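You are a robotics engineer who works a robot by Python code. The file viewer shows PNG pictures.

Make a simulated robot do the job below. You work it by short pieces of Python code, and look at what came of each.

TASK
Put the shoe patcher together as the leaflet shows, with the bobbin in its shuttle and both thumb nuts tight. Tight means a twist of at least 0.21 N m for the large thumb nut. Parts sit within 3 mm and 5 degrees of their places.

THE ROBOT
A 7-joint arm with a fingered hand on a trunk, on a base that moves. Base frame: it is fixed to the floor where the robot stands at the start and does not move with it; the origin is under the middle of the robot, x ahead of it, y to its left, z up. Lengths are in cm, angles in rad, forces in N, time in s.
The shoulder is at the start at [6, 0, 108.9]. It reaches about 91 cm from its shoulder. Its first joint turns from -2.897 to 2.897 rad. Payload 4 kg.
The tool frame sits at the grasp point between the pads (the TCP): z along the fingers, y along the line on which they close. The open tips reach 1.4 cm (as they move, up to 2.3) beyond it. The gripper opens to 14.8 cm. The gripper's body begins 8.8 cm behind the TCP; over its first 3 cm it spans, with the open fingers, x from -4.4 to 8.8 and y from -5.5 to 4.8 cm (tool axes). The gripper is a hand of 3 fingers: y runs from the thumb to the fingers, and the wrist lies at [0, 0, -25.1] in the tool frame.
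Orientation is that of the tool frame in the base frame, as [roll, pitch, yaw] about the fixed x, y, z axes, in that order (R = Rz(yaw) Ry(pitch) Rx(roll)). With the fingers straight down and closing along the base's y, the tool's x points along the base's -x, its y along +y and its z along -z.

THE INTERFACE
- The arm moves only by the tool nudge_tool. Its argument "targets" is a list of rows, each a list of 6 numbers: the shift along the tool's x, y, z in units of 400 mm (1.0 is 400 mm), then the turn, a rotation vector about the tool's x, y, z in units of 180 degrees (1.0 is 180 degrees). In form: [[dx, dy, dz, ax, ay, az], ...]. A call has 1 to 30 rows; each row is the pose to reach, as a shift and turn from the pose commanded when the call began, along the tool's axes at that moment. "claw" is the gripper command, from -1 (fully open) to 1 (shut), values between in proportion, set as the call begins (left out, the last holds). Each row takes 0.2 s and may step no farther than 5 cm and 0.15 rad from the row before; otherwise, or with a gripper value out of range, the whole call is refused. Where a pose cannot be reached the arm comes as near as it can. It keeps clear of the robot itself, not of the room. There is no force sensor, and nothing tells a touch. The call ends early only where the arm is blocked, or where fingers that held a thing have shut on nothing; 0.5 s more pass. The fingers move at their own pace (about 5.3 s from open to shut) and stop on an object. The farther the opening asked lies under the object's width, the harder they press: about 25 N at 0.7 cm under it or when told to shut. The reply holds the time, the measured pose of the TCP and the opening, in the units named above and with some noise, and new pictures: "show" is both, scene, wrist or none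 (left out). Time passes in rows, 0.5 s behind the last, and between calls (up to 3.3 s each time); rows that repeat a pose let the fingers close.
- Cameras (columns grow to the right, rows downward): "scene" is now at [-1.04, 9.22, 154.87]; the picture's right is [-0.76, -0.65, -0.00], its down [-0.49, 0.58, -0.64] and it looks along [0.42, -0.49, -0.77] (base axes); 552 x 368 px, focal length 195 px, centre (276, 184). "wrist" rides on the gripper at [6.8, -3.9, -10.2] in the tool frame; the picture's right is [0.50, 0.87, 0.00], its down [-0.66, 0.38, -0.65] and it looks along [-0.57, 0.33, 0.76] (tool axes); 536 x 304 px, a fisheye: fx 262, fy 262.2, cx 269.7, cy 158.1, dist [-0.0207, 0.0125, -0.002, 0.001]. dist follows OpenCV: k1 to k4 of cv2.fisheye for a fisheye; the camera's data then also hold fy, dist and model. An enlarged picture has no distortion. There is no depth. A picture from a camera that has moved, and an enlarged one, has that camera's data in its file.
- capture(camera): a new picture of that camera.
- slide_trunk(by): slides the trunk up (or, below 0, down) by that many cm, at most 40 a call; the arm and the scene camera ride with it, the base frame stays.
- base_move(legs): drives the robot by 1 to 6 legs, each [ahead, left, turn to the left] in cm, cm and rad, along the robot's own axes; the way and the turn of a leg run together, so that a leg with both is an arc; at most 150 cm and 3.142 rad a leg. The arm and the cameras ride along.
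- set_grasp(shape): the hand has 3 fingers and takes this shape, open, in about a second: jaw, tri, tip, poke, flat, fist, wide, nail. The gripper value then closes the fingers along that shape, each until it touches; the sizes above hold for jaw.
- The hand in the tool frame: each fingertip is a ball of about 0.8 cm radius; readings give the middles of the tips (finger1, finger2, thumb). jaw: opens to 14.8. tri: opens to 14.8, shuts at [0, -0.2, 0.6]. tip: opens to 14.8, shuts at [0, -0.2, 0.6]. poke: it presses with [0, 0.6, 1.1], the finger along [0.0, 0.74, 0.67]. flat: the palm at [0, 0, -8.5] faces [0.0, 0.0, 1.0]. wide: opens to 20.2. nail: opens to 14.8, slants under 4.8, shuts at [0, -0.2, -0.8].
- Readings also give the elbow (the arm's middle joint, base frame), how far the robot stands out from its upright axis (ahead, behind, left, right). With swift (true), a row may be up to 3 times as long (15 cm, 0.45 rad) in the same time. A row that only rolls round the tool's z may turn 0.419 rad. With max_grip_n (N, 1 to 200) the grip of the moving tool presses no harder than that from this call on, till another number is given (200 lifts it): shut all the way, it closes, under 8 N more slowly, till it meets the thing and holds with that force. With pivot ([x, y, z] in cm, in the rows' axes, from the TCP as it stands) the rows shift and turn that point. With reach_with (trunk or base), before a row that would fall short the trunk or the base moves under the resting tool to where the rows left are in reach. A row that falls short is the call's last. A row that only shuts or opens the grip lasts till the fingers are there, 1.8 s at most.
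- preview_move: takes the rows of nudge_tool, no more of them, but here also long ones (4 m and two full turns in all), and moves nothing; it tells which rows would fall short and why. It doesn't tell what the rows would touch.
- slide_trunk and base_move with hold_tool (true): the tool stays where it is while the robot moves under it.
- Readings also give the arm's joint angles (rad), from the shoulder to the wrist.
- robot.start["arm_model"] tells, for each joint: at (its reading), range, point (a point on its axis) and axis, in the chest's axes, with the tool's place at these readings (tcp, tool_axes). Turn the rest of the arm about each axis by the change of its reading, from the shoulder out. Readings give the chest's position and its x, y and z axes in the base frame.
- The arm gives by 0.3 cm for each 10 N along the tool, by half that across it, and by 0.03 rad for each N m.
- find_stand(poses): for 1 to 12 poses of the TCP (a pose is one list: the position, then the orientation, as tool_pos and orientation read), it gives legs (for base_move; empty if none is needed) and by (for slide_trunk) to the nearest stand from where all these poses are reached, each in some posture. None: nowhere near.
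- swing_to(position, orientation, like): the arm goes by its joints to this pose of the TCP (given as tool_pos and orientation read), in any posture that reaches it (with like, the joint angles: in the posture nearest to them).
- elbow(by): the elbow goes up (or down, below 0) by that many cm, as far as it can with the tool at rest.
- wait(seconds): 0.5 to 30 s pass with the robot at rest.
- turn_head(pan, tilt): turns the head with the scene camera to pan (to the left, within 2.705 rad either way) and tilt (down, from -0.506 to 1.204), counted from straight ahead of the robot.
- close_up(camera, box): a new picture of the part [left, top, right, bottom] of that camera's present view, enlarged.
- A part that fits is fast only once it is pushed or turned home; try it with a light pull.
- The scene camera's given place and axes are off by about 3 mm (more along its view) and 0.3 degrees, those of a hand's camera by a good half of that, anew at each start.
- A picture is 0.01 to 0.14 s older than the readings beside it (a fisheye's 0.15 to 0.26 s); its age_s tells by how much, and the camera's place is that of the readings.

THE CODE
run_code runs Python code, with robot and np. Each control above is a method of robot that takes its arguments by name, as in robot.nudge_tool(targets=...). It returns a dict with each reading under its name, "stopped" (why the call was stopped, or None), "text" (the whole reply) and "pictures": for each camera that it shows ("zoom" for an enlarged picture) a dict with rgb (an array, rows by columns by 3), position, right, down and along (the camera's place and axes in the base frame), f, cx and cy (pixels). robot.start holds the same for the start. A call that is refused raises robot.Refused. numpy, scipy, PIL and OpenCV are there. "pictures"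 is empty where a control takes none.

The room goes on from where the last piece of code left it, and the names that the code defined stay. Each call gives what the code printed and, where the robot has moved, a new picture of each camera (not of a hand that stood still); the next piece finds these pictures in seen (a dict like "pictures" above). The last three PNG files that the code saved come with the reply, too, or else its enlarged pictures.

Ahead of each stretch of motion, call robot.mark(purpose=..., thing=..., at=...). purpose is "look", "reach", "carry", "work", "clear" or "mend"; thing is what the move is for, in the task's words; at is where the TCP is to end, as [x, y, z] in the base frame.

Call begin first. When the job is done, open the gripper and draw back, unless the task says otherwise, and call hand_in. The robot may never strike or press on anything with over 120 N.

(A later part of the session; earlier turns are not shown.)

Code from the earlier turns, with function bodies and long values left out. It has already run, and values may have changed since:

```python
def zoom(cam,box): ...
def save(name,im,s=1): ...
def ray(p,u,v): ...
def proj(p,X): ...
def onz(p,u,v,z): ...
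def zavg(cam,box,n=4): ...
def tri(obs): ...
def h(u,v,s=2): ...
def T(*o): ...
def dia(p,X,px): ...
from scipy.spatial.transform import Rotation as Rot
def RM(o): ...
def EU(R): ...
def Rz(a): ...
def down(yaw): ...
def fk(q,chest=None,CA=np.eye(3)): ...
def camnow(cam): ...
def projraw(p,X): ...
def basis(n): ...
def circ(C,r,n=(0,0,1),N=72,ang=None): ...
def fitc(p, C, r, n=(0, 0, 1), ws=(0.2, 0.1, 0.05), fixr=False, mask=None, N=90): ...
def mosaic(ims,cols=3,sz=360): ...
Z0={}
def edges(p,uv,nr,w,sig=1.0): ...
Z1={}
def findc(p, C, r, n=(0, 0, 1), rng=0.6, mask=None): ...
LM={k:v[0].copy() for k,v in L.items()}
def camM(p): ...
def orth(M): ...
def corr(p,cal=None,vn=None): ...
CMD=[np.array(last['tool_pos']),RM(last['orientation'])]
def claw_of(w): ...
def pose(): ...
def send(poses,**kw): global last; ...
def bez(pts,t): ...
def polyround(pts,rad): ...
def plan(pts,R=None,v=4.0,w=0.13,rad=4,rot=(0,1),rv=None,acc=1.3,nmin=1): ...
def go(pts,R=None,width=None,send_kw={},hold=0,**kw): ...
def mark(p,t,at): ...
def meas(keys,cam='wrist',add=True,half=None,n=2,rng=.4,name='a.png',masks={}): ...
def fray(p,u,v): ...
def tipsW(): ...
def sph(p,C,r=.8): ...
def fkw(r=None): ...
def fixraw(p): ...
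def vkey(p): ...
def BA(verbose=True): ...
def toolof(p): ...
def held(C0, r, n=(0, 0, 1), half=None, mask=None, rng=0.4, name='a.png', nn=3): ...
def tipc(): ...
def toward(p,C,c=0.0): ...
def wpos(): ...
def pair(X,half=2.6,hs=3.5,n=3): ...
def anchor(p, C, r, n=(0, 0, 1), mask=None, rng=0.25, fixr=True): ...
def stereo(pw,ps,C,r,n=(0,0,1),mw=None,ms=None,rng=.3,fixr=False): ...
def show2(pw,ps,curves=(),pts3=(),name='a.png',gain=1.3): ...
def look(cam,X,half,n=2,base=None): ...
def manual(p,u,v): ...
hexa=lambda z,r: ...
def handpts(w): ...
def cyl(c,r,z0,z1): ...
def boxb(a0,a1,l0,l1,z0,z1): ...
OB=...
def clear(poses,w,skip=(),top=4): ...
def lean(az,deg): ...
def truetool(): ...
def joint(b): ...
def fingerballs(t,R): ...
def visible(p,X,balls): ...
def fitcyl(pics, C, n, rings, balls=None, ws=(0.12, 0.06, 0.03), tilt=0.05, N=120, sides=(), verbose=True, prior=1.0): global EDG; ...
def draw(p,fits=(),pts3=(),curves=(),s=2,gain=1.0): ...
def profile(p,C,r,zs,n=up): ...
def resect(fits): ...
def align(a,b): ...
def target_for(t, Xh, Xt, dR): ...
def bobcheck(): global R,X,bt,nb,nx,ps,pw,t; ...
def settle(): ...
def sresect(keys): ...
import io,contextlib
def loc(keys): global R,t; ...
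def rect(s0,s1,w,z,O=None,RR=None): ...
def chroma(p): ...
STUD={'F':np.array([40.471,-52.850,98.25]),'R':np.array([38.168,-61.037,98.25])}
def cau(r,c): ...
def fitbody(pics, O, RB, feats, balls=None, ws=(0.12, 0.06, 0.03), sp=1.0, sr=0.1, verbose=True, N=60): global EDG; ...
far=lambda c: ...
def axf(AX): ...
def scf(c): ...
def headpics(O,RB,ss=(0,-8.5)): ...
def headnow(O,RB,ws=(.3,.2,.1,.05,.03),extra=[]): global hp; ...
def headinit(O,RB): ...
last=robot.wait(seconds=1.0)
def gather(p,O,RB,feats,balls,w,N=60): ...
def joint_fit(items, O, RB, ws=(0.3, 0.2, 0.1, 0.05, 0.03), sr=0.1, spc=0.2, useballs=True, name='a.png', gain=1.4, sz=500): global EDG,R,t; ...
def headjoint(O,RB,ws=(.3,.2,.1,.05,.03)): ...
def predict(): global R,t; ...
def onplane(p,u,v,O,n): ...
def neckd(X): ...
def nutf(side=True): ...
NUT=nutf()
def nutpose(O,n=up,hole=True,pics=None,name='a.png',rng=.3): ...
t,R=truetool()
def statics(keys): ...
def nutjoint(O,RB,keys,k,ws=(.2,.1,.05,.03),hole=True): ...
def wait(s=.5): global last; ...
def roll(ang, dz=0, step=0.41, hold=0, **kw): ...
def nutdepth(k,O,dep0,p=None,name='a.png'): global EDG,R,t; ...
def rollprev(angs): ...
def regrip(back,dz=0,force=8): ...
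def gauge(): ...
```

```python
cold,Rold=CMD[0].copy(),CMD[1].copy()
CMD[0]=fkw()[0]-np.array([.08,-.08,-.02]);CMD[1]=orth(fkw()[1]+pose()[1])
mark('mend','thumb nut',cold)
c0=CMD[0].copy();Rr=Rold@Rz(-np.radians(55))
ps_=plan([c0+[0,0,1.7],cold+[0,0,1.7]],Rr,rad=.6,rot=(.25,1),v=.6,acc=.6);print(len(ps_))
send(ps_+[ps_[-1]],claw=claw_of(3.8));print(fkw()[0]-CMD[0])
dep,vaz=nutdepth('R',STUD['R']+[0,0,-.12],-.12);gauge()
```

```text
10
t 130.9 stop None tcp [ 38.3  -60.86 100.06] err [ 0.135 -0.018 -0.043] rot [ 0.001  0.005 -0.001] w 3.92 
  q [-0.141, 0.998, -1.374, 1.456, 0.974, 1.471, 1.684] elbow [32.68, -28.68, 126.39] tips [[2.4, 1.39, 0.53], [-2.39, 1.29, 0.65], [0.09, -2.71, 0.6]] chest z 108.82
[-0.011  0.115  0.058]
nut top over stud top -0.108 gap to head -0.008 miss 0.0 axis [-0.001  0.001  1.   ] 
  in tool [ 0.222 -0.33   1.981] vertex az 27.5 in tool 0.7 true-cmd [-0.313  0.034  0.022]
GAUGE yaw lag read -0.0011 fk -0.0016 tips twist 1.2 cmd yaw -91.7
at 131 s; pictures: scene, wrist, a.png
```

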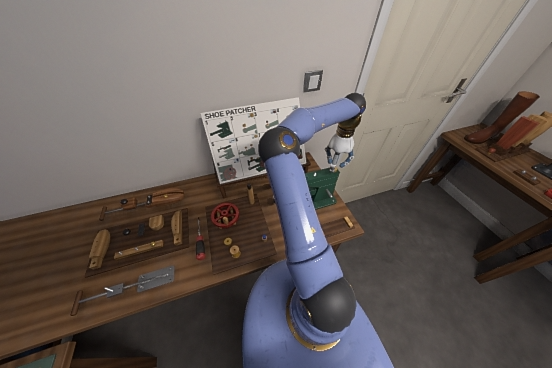

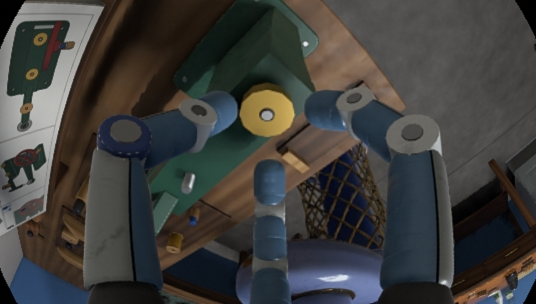

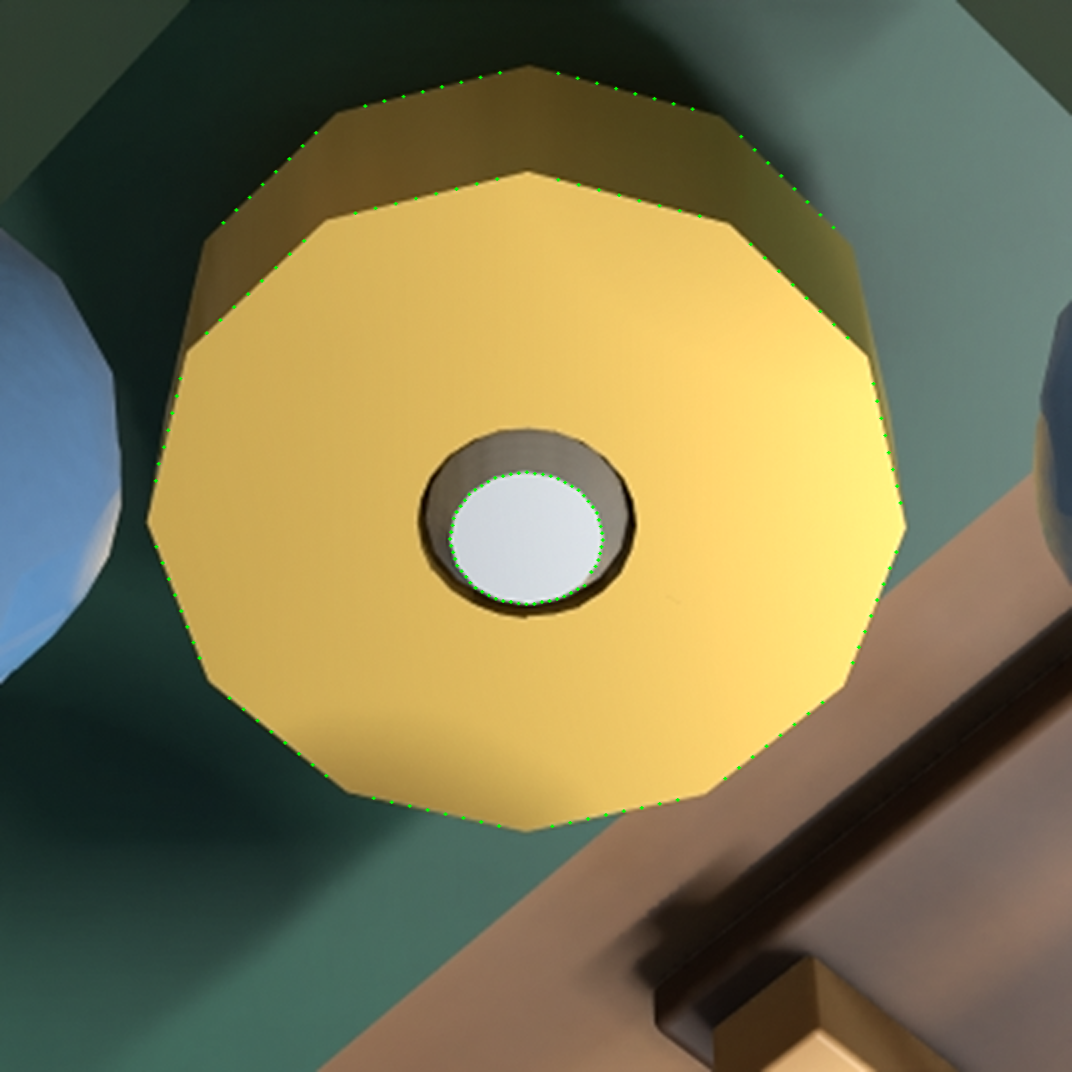

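```python
Rr=CMD[1]@Rz(-np.radians(16));NT=STUD['R']+[0,0,dep]
tt=NT-R@Rz(-np.radians(16))@np.array([.08,-.04,.14])
go([CMD[0]+tt-t],Rr,v=1,acc=.6)
send([(CMD[0],CMD[1])]*2,claw=claw_of(2.15),max_grip_n=25);gauge()
dep,vaz=nutdepth('R',NT,-.11)
roll(np.radians(22),0,step=.1,hold=2);gauge()
dep,vaz=nutdepth('R',NT,-.11)
```

```text
t 132.1 stop None tcp [ 38.35 -61.04  98.21] err [-0.073 -0.036 -0.05 ] rot [0.005 0.005 0.003] w 3.92 
  q [-0.124, 0.986, -1.299, 1.468, 0.948, 1.408, 1.417] elbow [32.22, -29.1, 126.66] tips [[2.4, 1.39, 0.53], [-2.39, 1.29, 0.65], [0.09, -2.71, 0.6]] chest z 108.82
t 133.4 stop None tcp [ 38.45 -61.02  98.16] err [ 0.027 -0.016 -0.1  ] rot [-0.002  0.006  0.004] w 2.73 
  q [-0.129, 0.988, -1.302, 1.471, 0.948, 1.401, 1.417] elbow [32.44, -29.28, 126.54] tips [[2.0, 1.1, 0.6], [-1.83, 1.06, 0.48], [0.06, -1.88, 0.51]] chest z 108.82
GAUGE yaw lag read 0.0037 fk 0.0050 tips twist 0.2 cmd yaw -75.7
nut top over stud top -0.121 gap to head -0.021 miss 0.0 axis [-0.001  0.002  1.   ] 
  in tool [-0.033 -0.102  0.063] vertex az 27.5 in tool 16.9 true-cmd [-0.345 -0.09  -0.068]
t 135.3 stop None tcp [ 38.45 -60.94  98.12] err [ 0.027  0.064 -0.14 ] rot [-0.006  0.005  0.022] w 2.79 
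  q [-0.145, 1.033, -1.365, 1.477, 1.007, 1.438, 1.754] elbow [33.31, -28.42, 125.49] tips [[2.41, 0.6, 0.6], [-1.29, 1.56, 0.48], [0.05, -1.79, 0.38]] chest z 108.87
  fk err [-0.026 -0.114 -0.029]
GAUGE yaw lag read 0.0216 fk 0.0208 tips twist -11.6 cmd yaw -97.7
nut top over stud top -0.122 gap to head -0.022 miss 0.001 axis [0.001 0.001 1.   ] 
  in tool [-0.013  0.039  0.06 ] vertex az 27.6 in tool 25.9 true-cmd [-0.218 -0.05  -0.072]
at 135 s; pictures: scene, wrist, a.png
```

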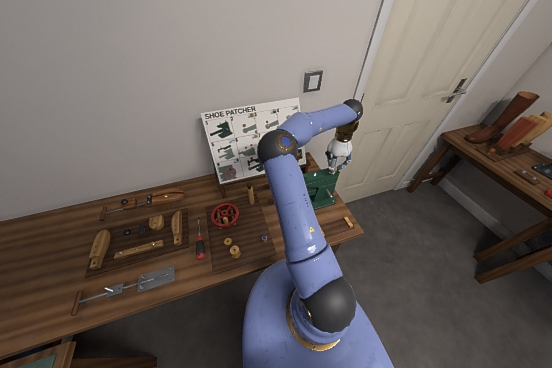

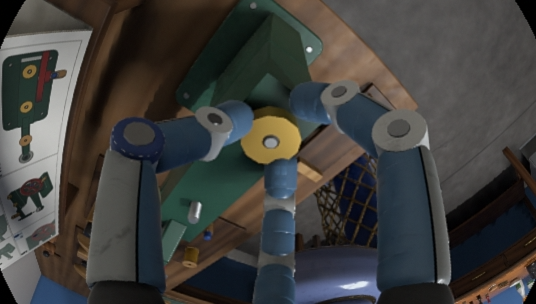

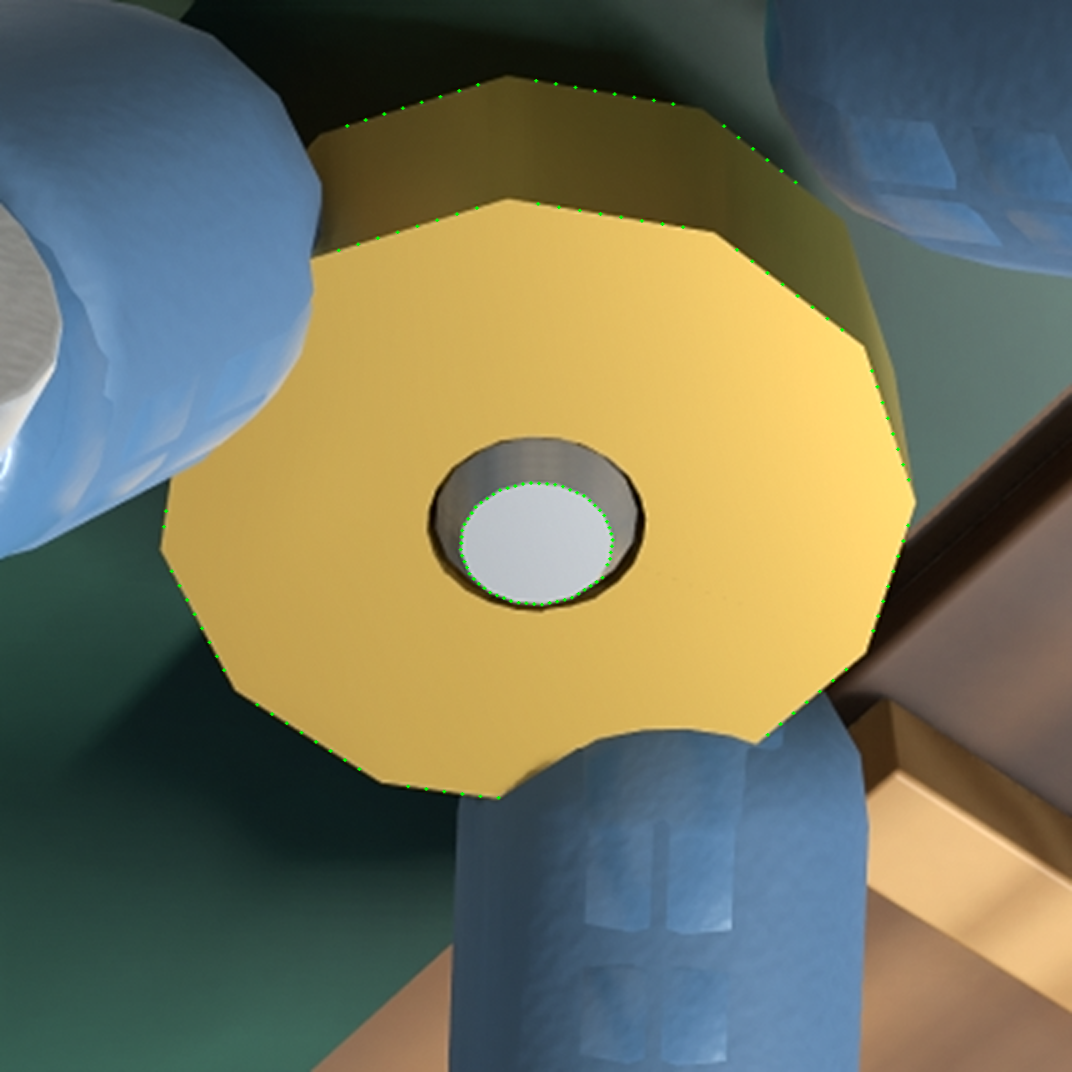

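```python
send([(CMD[0]+[0,0,.13],CMD[1])]*3);gauge();print(fkw()[0]-CMD[0])
dep,vaz=nutdepth('R',NT,-.11)
```

```text
t 136.4 stop None tcp [ 38.98 -60.72  98.35] err [ 0.557  0.284 -0.04 ] rot [ 0.004 -0.002  0.013] w 2.09 
  q [-0.143, 1.033, -1.361, 1.466, 1.011, 1.45, 1.77] elbow [33.31, -28.42, 125.49] tips [[-0.71, 0.26, -0.71], [-0.98, -1.1, -0.46], [0.05, -1.29, 0.21]] chest z 108.89
GAUGE yaw lag read 0.0127 fk 0.0146 tips twist -49.9 cmd yaw -97.7
[ 0.519  0.235 -0.115]
nut top over stud top -0.123 gap to head -0.023 miss 0.001 axis [-0.003 -0.003  1.   ] 
  in tool [0.442 0.327 0.187] vertex az 26.8 in tool 26.2 true-cmd [ 0.124  0.365 -0.074]
at 136 s; pictures: scene, wrist, a.png
```

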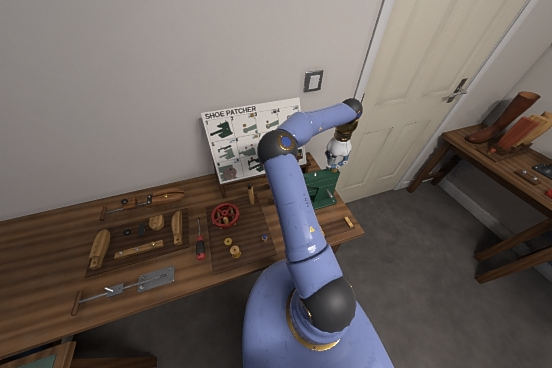

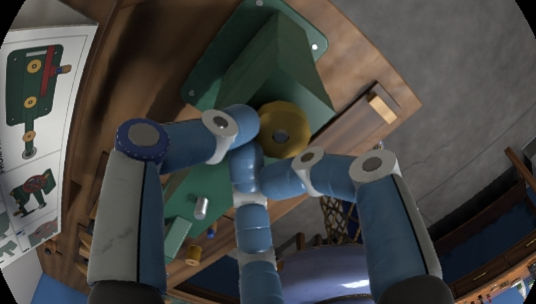

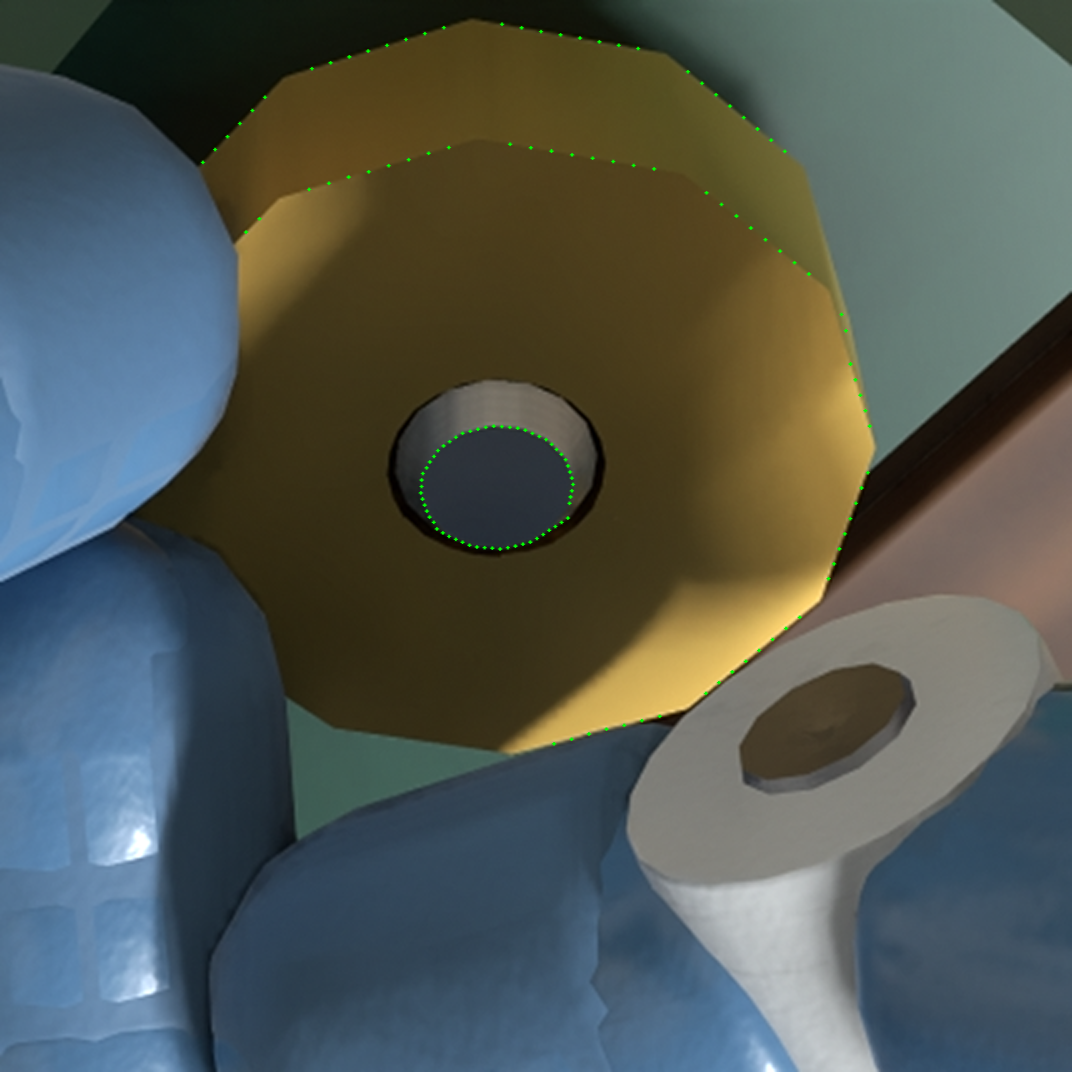

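```python
CMD[0]=CMD[0]+np.array([-.23,-.12,.0])
def cmdfor(tt,Rm): return np.array(tt)-Rm@np.array([-.147,.085,0])
OB['nutR']=cyl(STUD['R'],1.5,96,98.25)
NB=LM['nutB'];p=corr(Z1['nutB'][0]);best=[]
for a in np.radians([0,10,20]):
    O_,R_=fitbody([p,corr(Z0['nutB'][1])],NB,Rz(a),NUT,ws=(.08,.05,.03),sr=np.array([1e-4,1e-4,.3]),verbose=False);best.append(np.degrees(np.arctan2(R_[1,0],R_[0,0]))%30)
print(best)
vz=np.median(best);yaw=-160+((vz+15+160)%30);print(yaw)
Rn_=down(np.radians(yaw));g=np.array([NB[0],NB[1],80.42]);c0=CMD[0].copy()
print(clear([(g,Rn_)],3.8,skip=['nutB','table']))
rv=Rot.from_matrix(Rn_@CMD[1].T).as_rotvec();print(rv)
ps_=plan([c0+[0,0,7.5],[35,-38,106.5],cmdfor(g,Rn_)+[-.5,-1,14],cmdfor(g,Rn_)+[0,0,2]],Rn_,rad=[5,12,7],rot=(.05,.85),v=4.3,w=.145,acc=1.3)
print(len(ps_),clear(ps_,3.8))
mark('clear','thumb nut',c0+[0,0,5])
send([(c0+[0,0,.3],CMD[1])],claw=claw_of(3.9))
mark('reach','second thumb nut',g)
send(ps_+[ps_[-1]])
m=loc(['nutB','pinholder','hub','spool2','cap2']);ON,RN=nutpose(NB)
```

```text
[np.float64(29.858215781122546), np.float64(3.6312130059657983), np.float64(26.39093573693041)]
-138.6090642630696
[('wheel', (1.63, 'f1', 0)), ('crank', (1.84, 'f1', 0)), ('spool', (2.19, 'th', 0)), ('hub', (5.78, 'f1', 0))]
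[0.    0.    2.428]
24 [('nutR', (0.34, 'f2', 0)), ('top', (1.01, 'f2', 0)), ('nutB', (1.04, 'f2', 23)), ('studR', (1.4, 'f2', 0))]
t 137.1 stop None tcp [ 38.43 -61.01  98.64] err [ 0.237  0.114 -0.05 ] rot [0.003 0.    0.005] w 4.11 
  q [-0.14, 1.028, -1.367, 1.466, 1.004, 1.456, 1.772] elbow [32.76, -29.1, 125.52] tips [[3.07, 1.76, 0.75], [-2.59, 1.56, 0.71], [-0.06, -2.92, 0.73]] chest z 108.8
t 142.4 stop None tcp [ 42.82 -10.95  82.66] err [-0.085  0.319  0.24 ] rot [0.004 0.004 0.003] w 3.88 
  q [-1.276, 0.85, -0.925, 2.072, 1.028, 0.78, 0.269] elbow [21.46, -1.01, 129.45] tips [[2.48, 1.43, 0.68], [-2.33, 1.48, 0.57], [0.02, -2.74, 0.59]] chest z 108.82
resect [-0.035  0.167  0.223] [-0.473 -0.171 -1.181] {'nutB': 0.005, 'pinholder': 0.001, 'hub': 0.002, 'spool2': 0.005}
true [ 42.732 -11.332  82.629] true-cmd [-0.173 -0.064  0.209] [0.002 0.003 0.004]
body [ 42.857 -11.411  80.274] d [0.001 0.003 0.005] rot [ 0.001 -0.    -0.   ] n [180] med 0.1 sd [0.002 0.005 0.008 0.002 0.003 0.005]
nut in tool [0.044 0.15  2.354] axis [ 0.    -0.002  1.   ] vertex az 29.8 in tool 11.8
at 142 s; pictures: scene, wrist, a.png
```

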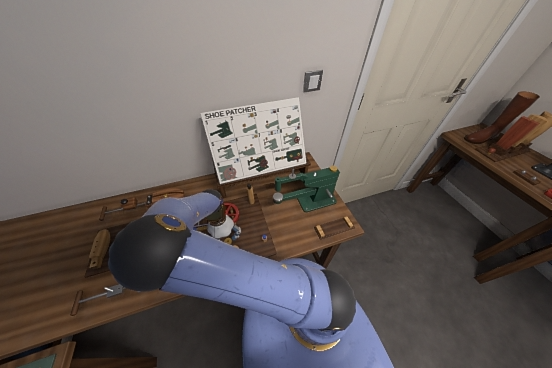

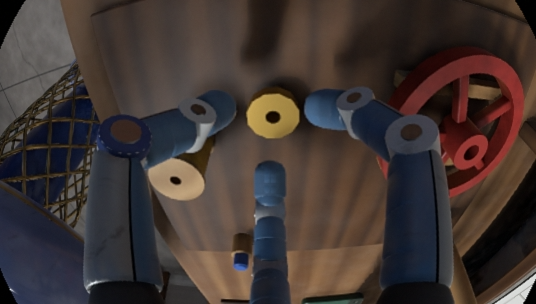

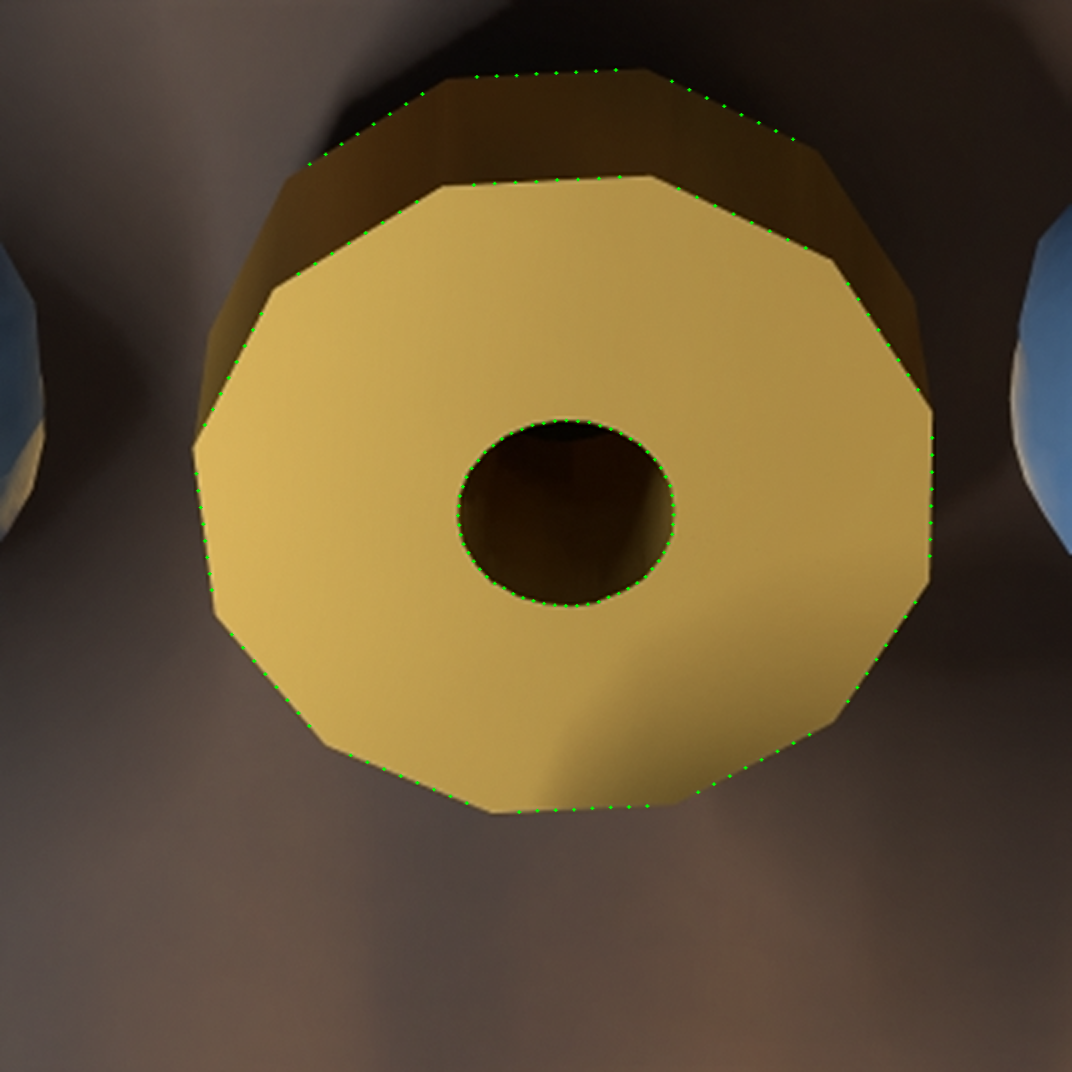

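```python
CMD[1]=Rot.from_rotvec([.002,.003,.002]).as_matrix()@CMD[1]
Rn_=down(np.radians(-135.4))
go([CMD[0]+ON-Rn_@np.array([.06,-.035,.18])-t],Rn_,v=1.1,acc=.6)
send([(CMD[0],CMD[1])]*2,claw=1,max_grip_n=8)
loc(['pinholder','hub','spool2']);ON,RN=nutpose(NB);print(tipc())
Ot,Rt=R.T@(ON-t),R.T@RN
if abs(Ot[2]-.17)<.12 and RN[2,2]>.998:
    OB.pop('nutB');Rs=down(np.radians(15));c0=CMD[0].copy()
    tg=cmdfor(STUD['F']+[0,0,1.3+3.0]-Rs@Ot,Rs)
    ps_=plan([c0+[0,0,11],[34,-30,104],tg+[-4,2,3],tg],Rs,rad=[8,12,3],rot=(.06,.92),v=4.2,w=.145,acc=1.3)
    print(len(ps_),clear(ps_[1:],2.6))
    if clear(ps_[1:],2.6)[0][1][0]>1:
        mark('carry','second thumb nut',tg-[0,0,3.9]);send(ps_+[ps_[-1]]);settle()
        m=meas(['studF'],add=False,name='b.png');resect(m);t,R=truetool()
        ON,RN=nutpose(t+R@Ot);ON,RN=nutjoint(ON,RN,['F','s2','hub','spool2','pinholder'],'F',ws=(.15,.08,.05,.03))
```

```text
t 143.7 stop None tcp [ 43.02 -11.26  80.33] err [0.008 0.155 0.084] rot [ 0.001  0.007 -0.002] w 3.88 
  q [-1.229, 0.881, -0.862, 2.063, 1.065, 0.738, 0.192] elbow [22.53, -0.64, 128.42] tips [[2.48, 1.43, 0.68], [-2.33, 1.48, 0.57], [0.02, -2.74, 0.59]] chest z 108.82
t 145.0 stop None tcp [ 43.02 -11.25  80.28] err [0.008 0.165 0.034] rot [ 0.003  0.005 -0.002] w 2.38 
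  q [-1.229, 0.883, -0.86, 2.063, 1.066, 0.738, 0.19] elbow [22.54, -0.62, 128.5] tips [[1.76, 0.94, 0.44], [-1.82, 1.1, 0.56], [-0.02, -1.82, 0.64]] chest z 108.82
resect [0.011 0.134 0.111] [-0.207 -0.09   2.169] {'pinholder': 0.0, 'hub': 0.0}
true [ 42.923 -11.446  80.409] true-cmd [-0.089 -0.031  0.163] [ 0.001  0.005 -0.005]
body [ 43.053 -11.433  80.337] d [0.    0.001 0.002] rot [ 0. -0.  0.] n [153] med 0.11 sd [0.002 0.006 0.008 0.002 0.003 0.006]
nut in tool [0.102 0.082 0.071] axis [0.001 0.005 1.   ] vertex az 3.8 in tool 10.5
(array([-0.068,  0.165]), np.float64(1.9856620346265803))
24 [('spool', (2.15, 'th', 0)), ('crank', (2.16, 'f1', 0)), ('table', (2.9, 'f1', 0)), ('wheel', (3.06, 'f1', 0))]
t 150.3 stop None tcp [ 40.55 -52.81 102.72] err [0.08  0.213 0.099] rot [-0.001 -0.005  0.006] w 2.35 
  q [-1.874, -0.771, -1.854, 1.606, -0.756, 1.347, -1.979] elbow [8.81, -45.74, 132.28] tips [[1.76, 0.94, 0.44], [-1.79, 0.97, 0.57], [-0.02, -1.82, 0.64]] chest z 108.93
studF wrist d [-0.037  0.027 -0.003] r 0.3 res 0.0017 89 
resect [-0.038  0.007  0.002] [ 0.094 -0.084  0.729] {'studF': 0.0}
body [ 40.415 -52.85  102.699] d [-0.002 -0.003  0.004] rot [-0.001  0.001 -0.   ] n [147] med 0.12 sd [0.004 0.004 0.008 0.002 0.002 0.006]
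nut in tool [0.057 0.109 0.091] axis [0.014 0.015 1.   ] vertex az 3.4 in tool 11.8
joint d [ 0.011 -0.015  0.02 ] rot [ 0.002  0.004 -0.004] cam [-0.084  0.038 -0.007] [-2.799  3.569  2.991] sd [0.005 0.005 0.01  0.002 0.002 0.006] 
  n [147, 60, 40, 29] med [0.14, 0.21, 0.44, 2.56] true-cmd [0.043 0.07  0.183]
bottom-stud [-0.069 -0.032  3.17 ] axis [0.018 0.013 1.   ] in tool [0.061 0.108 0.084] vertex az 3.2 in tool 11.9
at 150 s; pictures: scene, wrist, b.png, a.png
```

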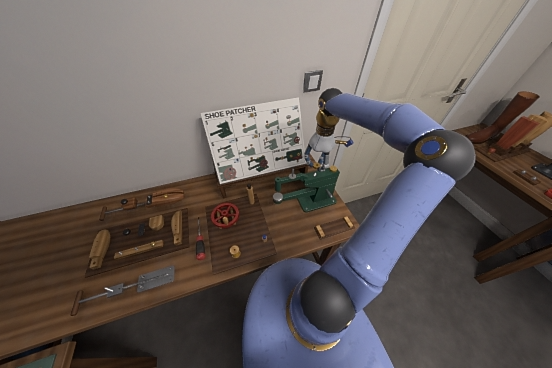

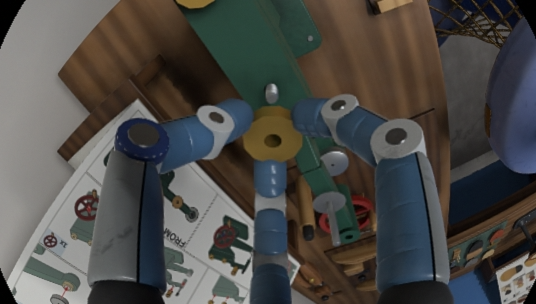

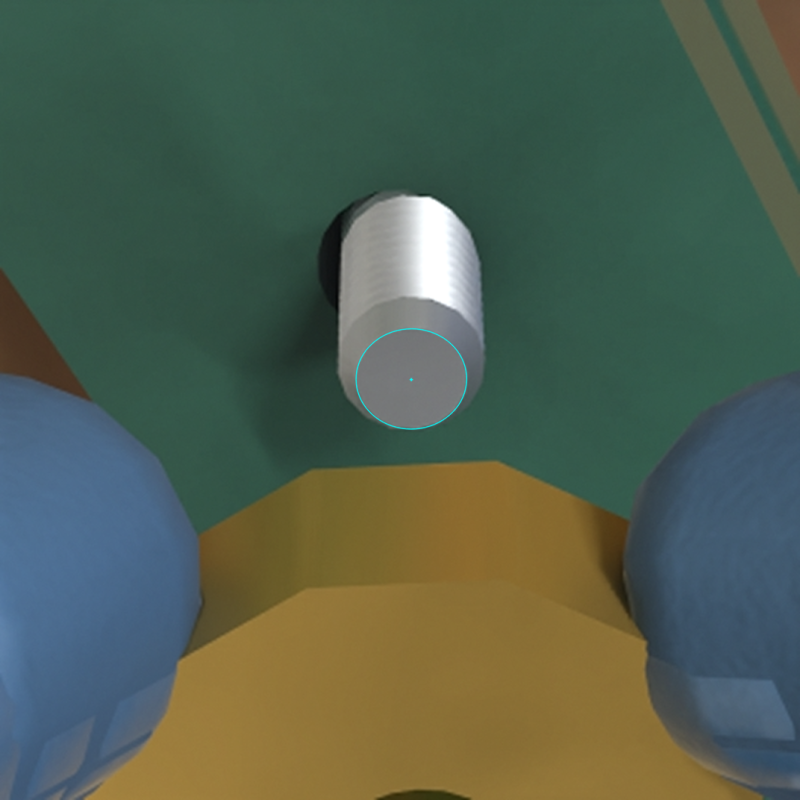

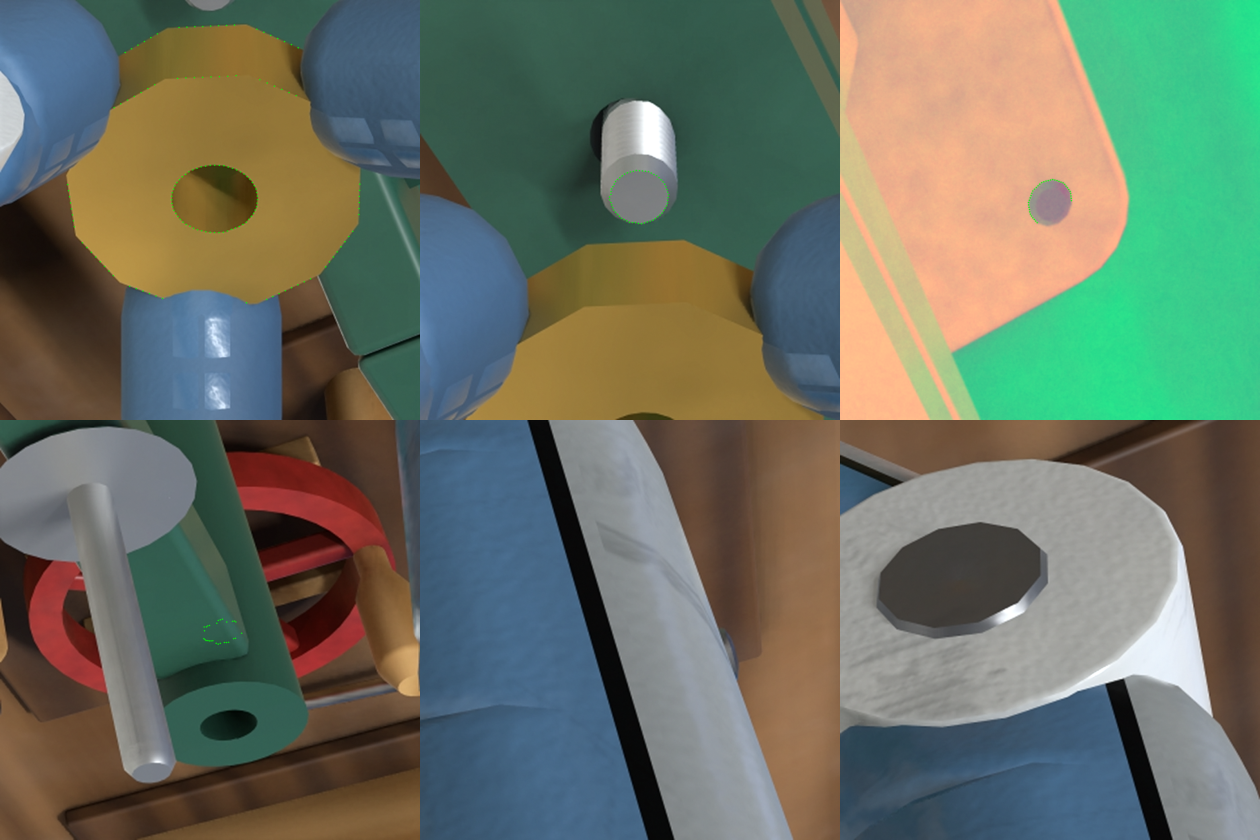

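```python
import inspect
ON,RN=nutjoint(ON,RN,['F','s2','cap2'],'F')
print(t-CMD[0])
p=robot.capture(camera='wrist')['pictures']['wrist'];save('w.png',p['rgb'])
```

```text
joint d [ 0.003  0.004 -0.019] rot [ 0.001 -0.001  0.006] cam [-0.124  0.014  0.01 ] [-3.327  2.499 -2.387] sd [0.005 0.005 0.009 0.002 0.002 0.006] 
  n [147, 60, 40, 60] med [0.14, 0.18, 0.34, 0.14] true-cmd [0.046 0.074 0.164]
bottom-stud [-0.065 -0.027  3.151] axis [0.018 0.012 1.   ] in tool [0.061 0.108 0.084] vertex az 3.6 in tool 11.9
[0.046 0.074 0.164]
at 150 s; pictures: a.png, w.png
```

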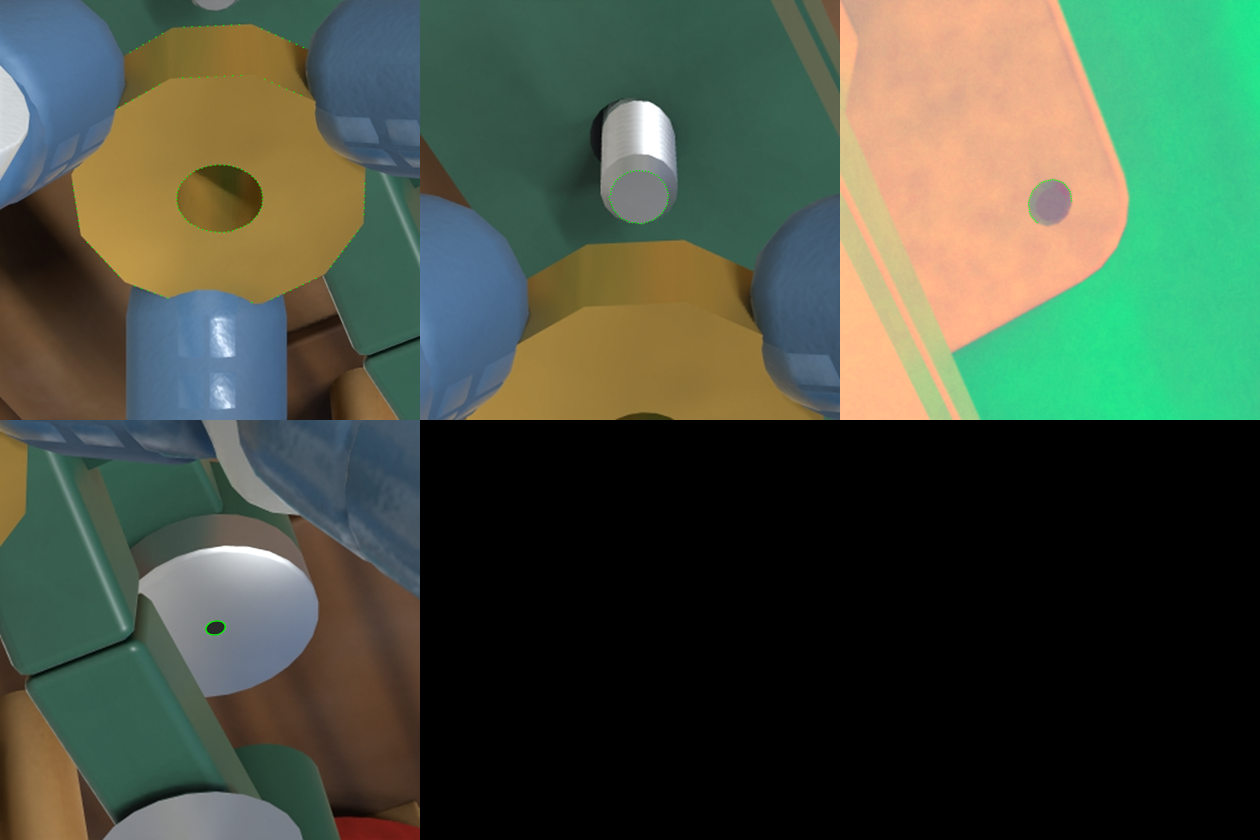

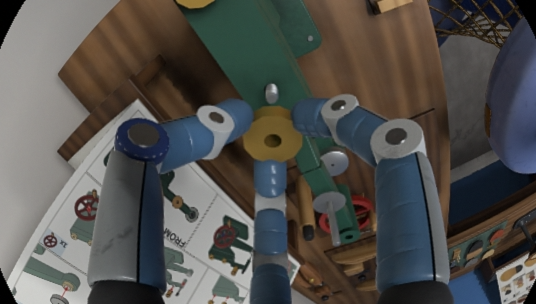

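```python
Xb=ON-1.3*RN[:,2]
d=STUD['F']-Xb
c1=CMD[0]+d+[0,0,.3];c2=CMD[0]+d+[0,0,-.92]
mark('carry','front thumb nut',c2)
ps=[(CMD[0]+(c1-CMD[0])*u,CMD[1]) for u in (.2,.55,.85,1)]+[(c1+(c2-c1)*u,CMD[1]) for u in (.2,.4,.65,.87,1,1)]
send(ps)
dep,az=nutdepth('F',STUD['F']+[0,0,.4],.4)
```

```text
t 152.3 stop None tcp [ 40.52 -52.91  98.69] err [-0.015  0.085  0.14 ] rot [ 0.    -0.004  0.003] w 2.33 
  q [-1.892, -0.806, -1.909, 1.665, -0.796, 1.257, -1.948] elbow [9.45, -46.68, 131.49] tips [[1.76, 0.94, 0.44], [-1.79, 0.97, 0.57], [-0.02, -1.82, 0.64]] chest z 108.73
nut top over stud top 0.398 gap to head 0.498 miss 0.0 axis [0.    0.002 1.   ] 
  in tool [0.092 0.085 0.077] vertex az 3.9 in tool 11.3 true-cmd [0.047 0.087 0.175]
at 152 s; pictures: scene, wrist, a.png
```

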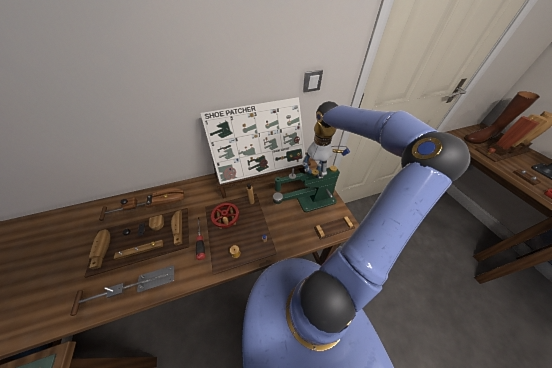

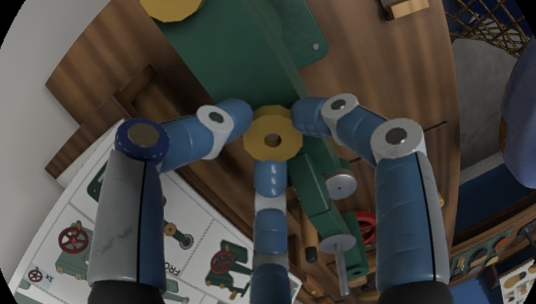

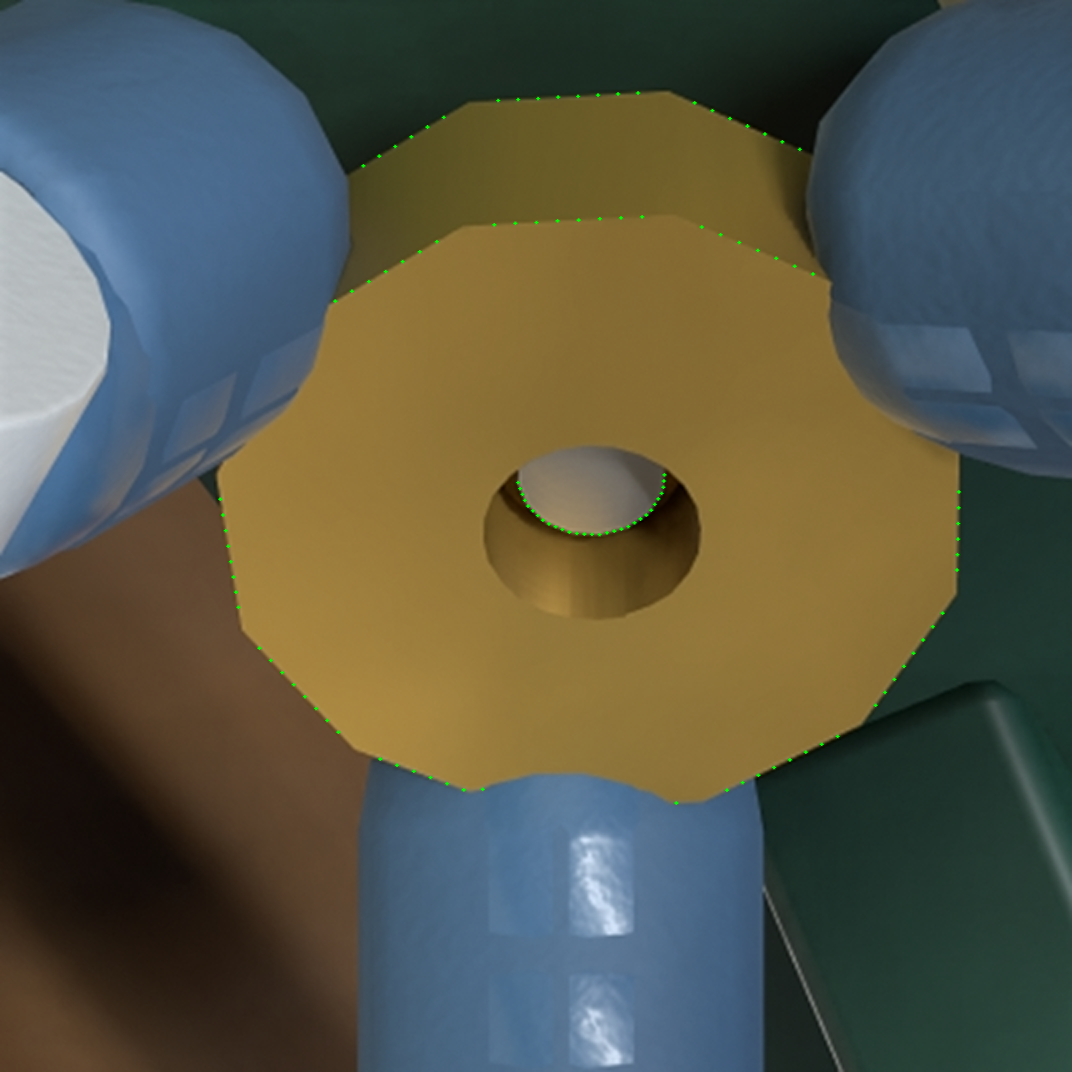

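```python
PIV=np.array([-.03,.14,0])
def roll(ang,dz=0,step=.41,hold=0,**kw):
    n=int(np.ceil(abs(ang)/step+1));w=np.ones(n);w[0]=w[-1]=.5
    if n==1: w[:]=1
    s=np.cumsum(w)/w.sum();c0,R0_=CMD[0].copy(),CMD[1].copy()
    ps=[(c0+R0_@(PIV-Rz(ang*u)@PIV+[0,0,-dz*u]),R0_@Rz(ang*u)) for u in s];ps+=[ps[-1]]*hold
    r=send(ps,**kw)
    if not isinstance(r,str): print('  fk err',fkw()[0]-CMD[0])
    return r
print(roll(np.radians(275),-.095,preview=True))
gauge()
mark('work','front thumb nut',CMD[0]-[0,0,.1])
roll(np.radians(275),-.095,hold=1);gauge()
dep,az=nutdepth('F',STUD['F']+[0,0,.3],.3)
```

```text
would fall short: row 9, 10, 11, 12, 13 (row 9: joint 2, 7 at its end (1 is at the shoulder); short by 0.2 cm and 1.501 rad; another posture of the arm reaches the last pose; with reach_with the robot looks for a place from which the rows are in reach)
fingertips at the last pose, as now bent (base frame): [[40.0, -54.5, 98.0], [39.4, -51.1, 97.9], [42.5, -52.3, 97.9]]
GAUGE yaw lag read 0.0028 fk 0.0033 tips twist -0.3 cmd yaw -165.0
t 155.3 stop None tcp [ 40.89 -52.63  98.69] err [0.219 0.228 0.235] rot [ 0.003 -0.004  0.   ] w 2.38 
  q [-2.079, -0.604, -2.274, 1.667, -0.501, 1.108, 2.649] elbow [12.28, -41.65, 135.24] tips [[1.79, 1.05, 0.56], [-1.76, 0.95, 0.66], [-0.02, -1.97, 0.59]] chest z 108.88
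  fk err [0.104 0.196 0.194]
GAUGE yaw lag read 0.0003 fk 0.0016 tips twist 0.5 cmd yaw -80.0
nut top over stud top 0.303 gap to head 0.403 miss 0.001 axis [-0.003  0.002  1.   ] 
  in tool [0.108 0.079 0.049] vertex az 0.6 in tool 9.4 true-cmd [-0.141  0.127  0.147]
at 155 s; pictures: scene, wrist, a.png
```

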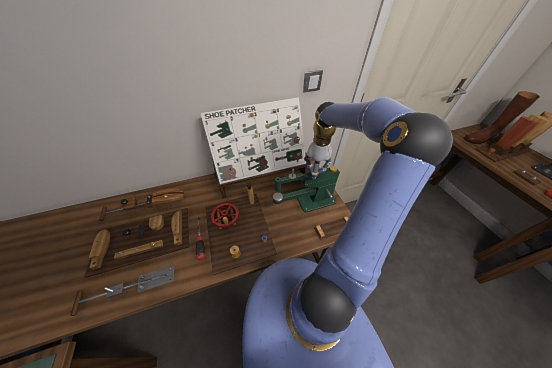

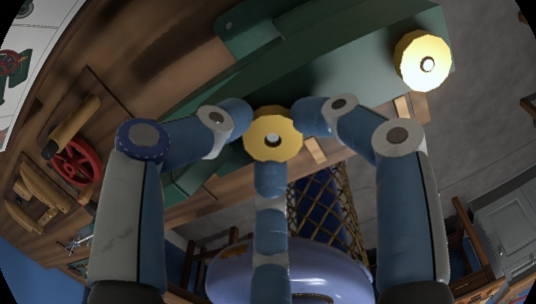

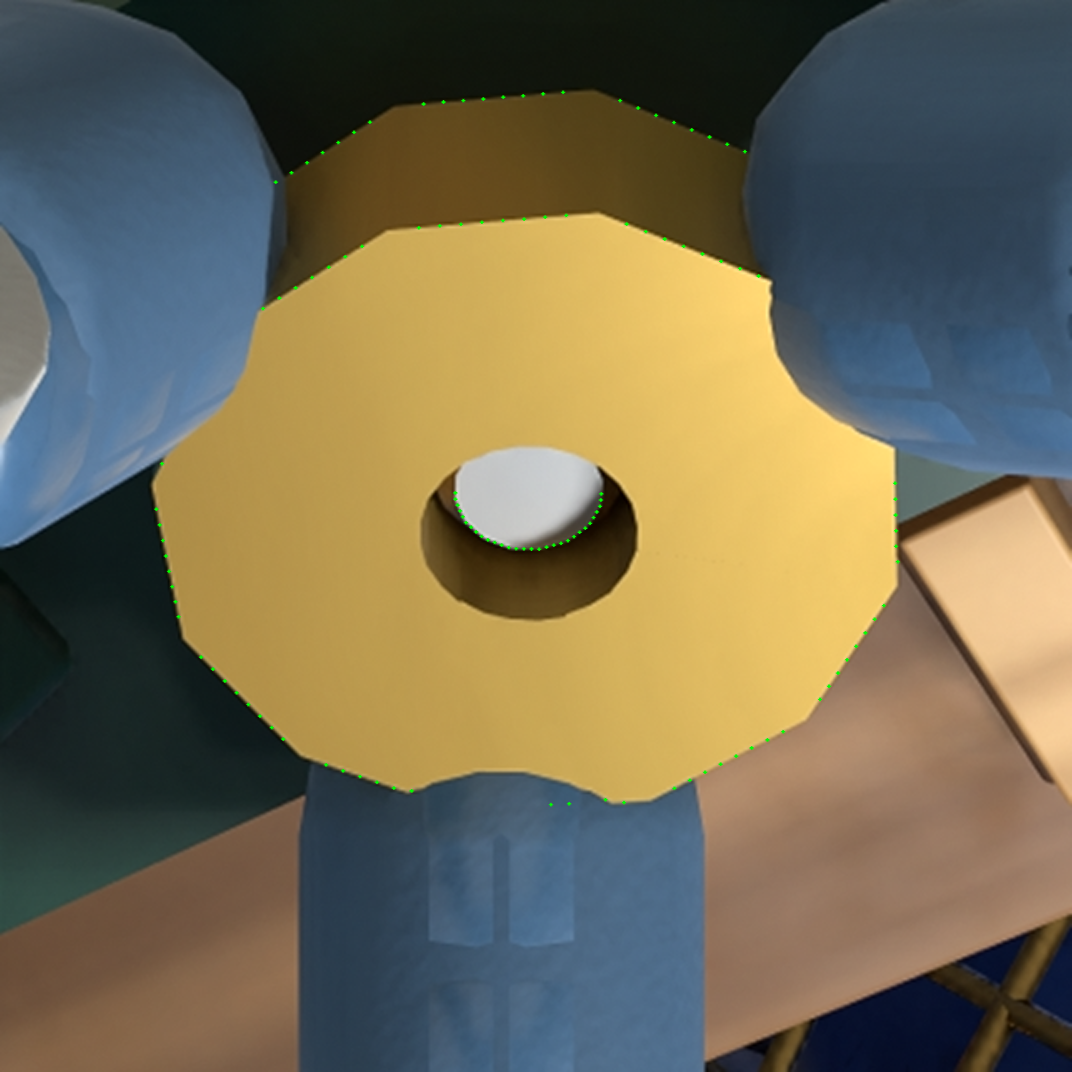

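```python
mark('work','front thumb nut',CMD[0]-[0,0,.2])
for i,(b,f) in enumerate([(310,320),(320,320),(320,320)]):
    with contextlib.redirect_stdout(io.StringIO()) as so:
        regrip(np.radians(b),.05,8)
    if last['stopped'] or 'stop None' not in so.getvalue() or so.getvalue().count('stop None')<3: print(so.getvalue());break
    print('q',last['joint angles'])
    roll(np.radians(f),-.125*f/360,hold=1 if i==2 else 0);gauge()
    if last['stopped']: break
    d0=dep-.125*f/360
    settle();dep,az=nutdepth('F',STUD['F']+[0,0,d0],d0)
    if abs(dep-d0)>.06: break
```

```text
q [-1.833, -1.183, -1.517, 1.665, -1.178, 1.581, -2.337]
t 164.3 stop None tcp [ 40.83 -52.66  98.4 ] err [0.162 0.222 0.006] rot [0.006 0.001 0.001] w 2.52 
  q [-2.11, -0.593, -2.323, 1.662, -0.471, 1.101, 2.8] elbow [13.08, -41.34, 135.14] tips [[1.79, 0.91, 0.54], [-1.84, 1.0, 0.66], [0.03, -1.97, 0.53]] chest z 108.85
  fk err [0.06  0.124 0.051]
GAUGE yaw lag read 0.0008 fk -0.0000 tips twist -0.2 cmd yaw -90.0
nut top over stud top 0.191 gap to head 0.291 miss 0.0 axis [-0.    -0.001  1.   ] 
  in tool [ 0.11   0.045 -0.022] vertex az 10.7 in tool 19.3 true-cmd [-0.152  0.142  0.025]
q [-1.838, -1.175, -1.527, 1.662, -1.171, 1.58, -2.335]
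t 173.7 stop None tcp [ 40.81 -52.73  98.33] err [ 0.142  0.152 -0.003] rot [ 0.006 -0.001 -0.   ] w 2.51 
  q [-2.114, -0.59, -2.332, 1.663, -0.464, 1.094, 2.794] elbow [13.0, -41.03, 135.41] tips [[1.67, 1.02, 0.56], [-1.74, 0.99, 0.56], [-0.02, -1.86, 0.53]] chest z 108.83
  fk err [0.094 0.076 0.062]
GAUGE yaw lag read -0.0002 fk -0.0004 tips twist 0.4 cmd yaw -90.0
nut top over stud top 0.083 gap to head 0.183 miss 0.0 axis [-0.001 -0.001  1.   ] 
  in tool [0.095 0.034 0.047] vertex az 20.8 in tool 9.2 true-cmd [-0.163  0.127  0.048]
q [-1.833, -1.178, -1.524, 1.669, -1.173, 1.573, -2.339]
t 183.0 stop None tcp [ 40.78 -52.72  98.39] err [0.112 0.162 0.118] rot [0.006 0.002 0.002] w 2.31 
  q [-2.093, -0.607, -2.292, 1.663, -0.496, 1.107, 2.819] elbow [12.5, -41.6, 135.05] tips [[1.79, 1.01, 0.61], [-1.76, 0.99, 0.62], [0.0, -1.85, 0.5]] chest z 108.91
  fk err [0.126 0.178 0.125]
GAUGE yaw lag read 0.0018 fk 0.0014 tips twist 0.0 cmd yaw -90.0
nut top over stud top -0.027 gap to head 0.073 miss 0.0 axis [-0.004 -0.001  1.   ] 
  in tool [0.185 0.105 0.119] vertex az 1.9 in tool 28.2 true-cmd [-0.092  0.217  0.07 ]
at 183 s; pictures: scene, wrist, a.png
```

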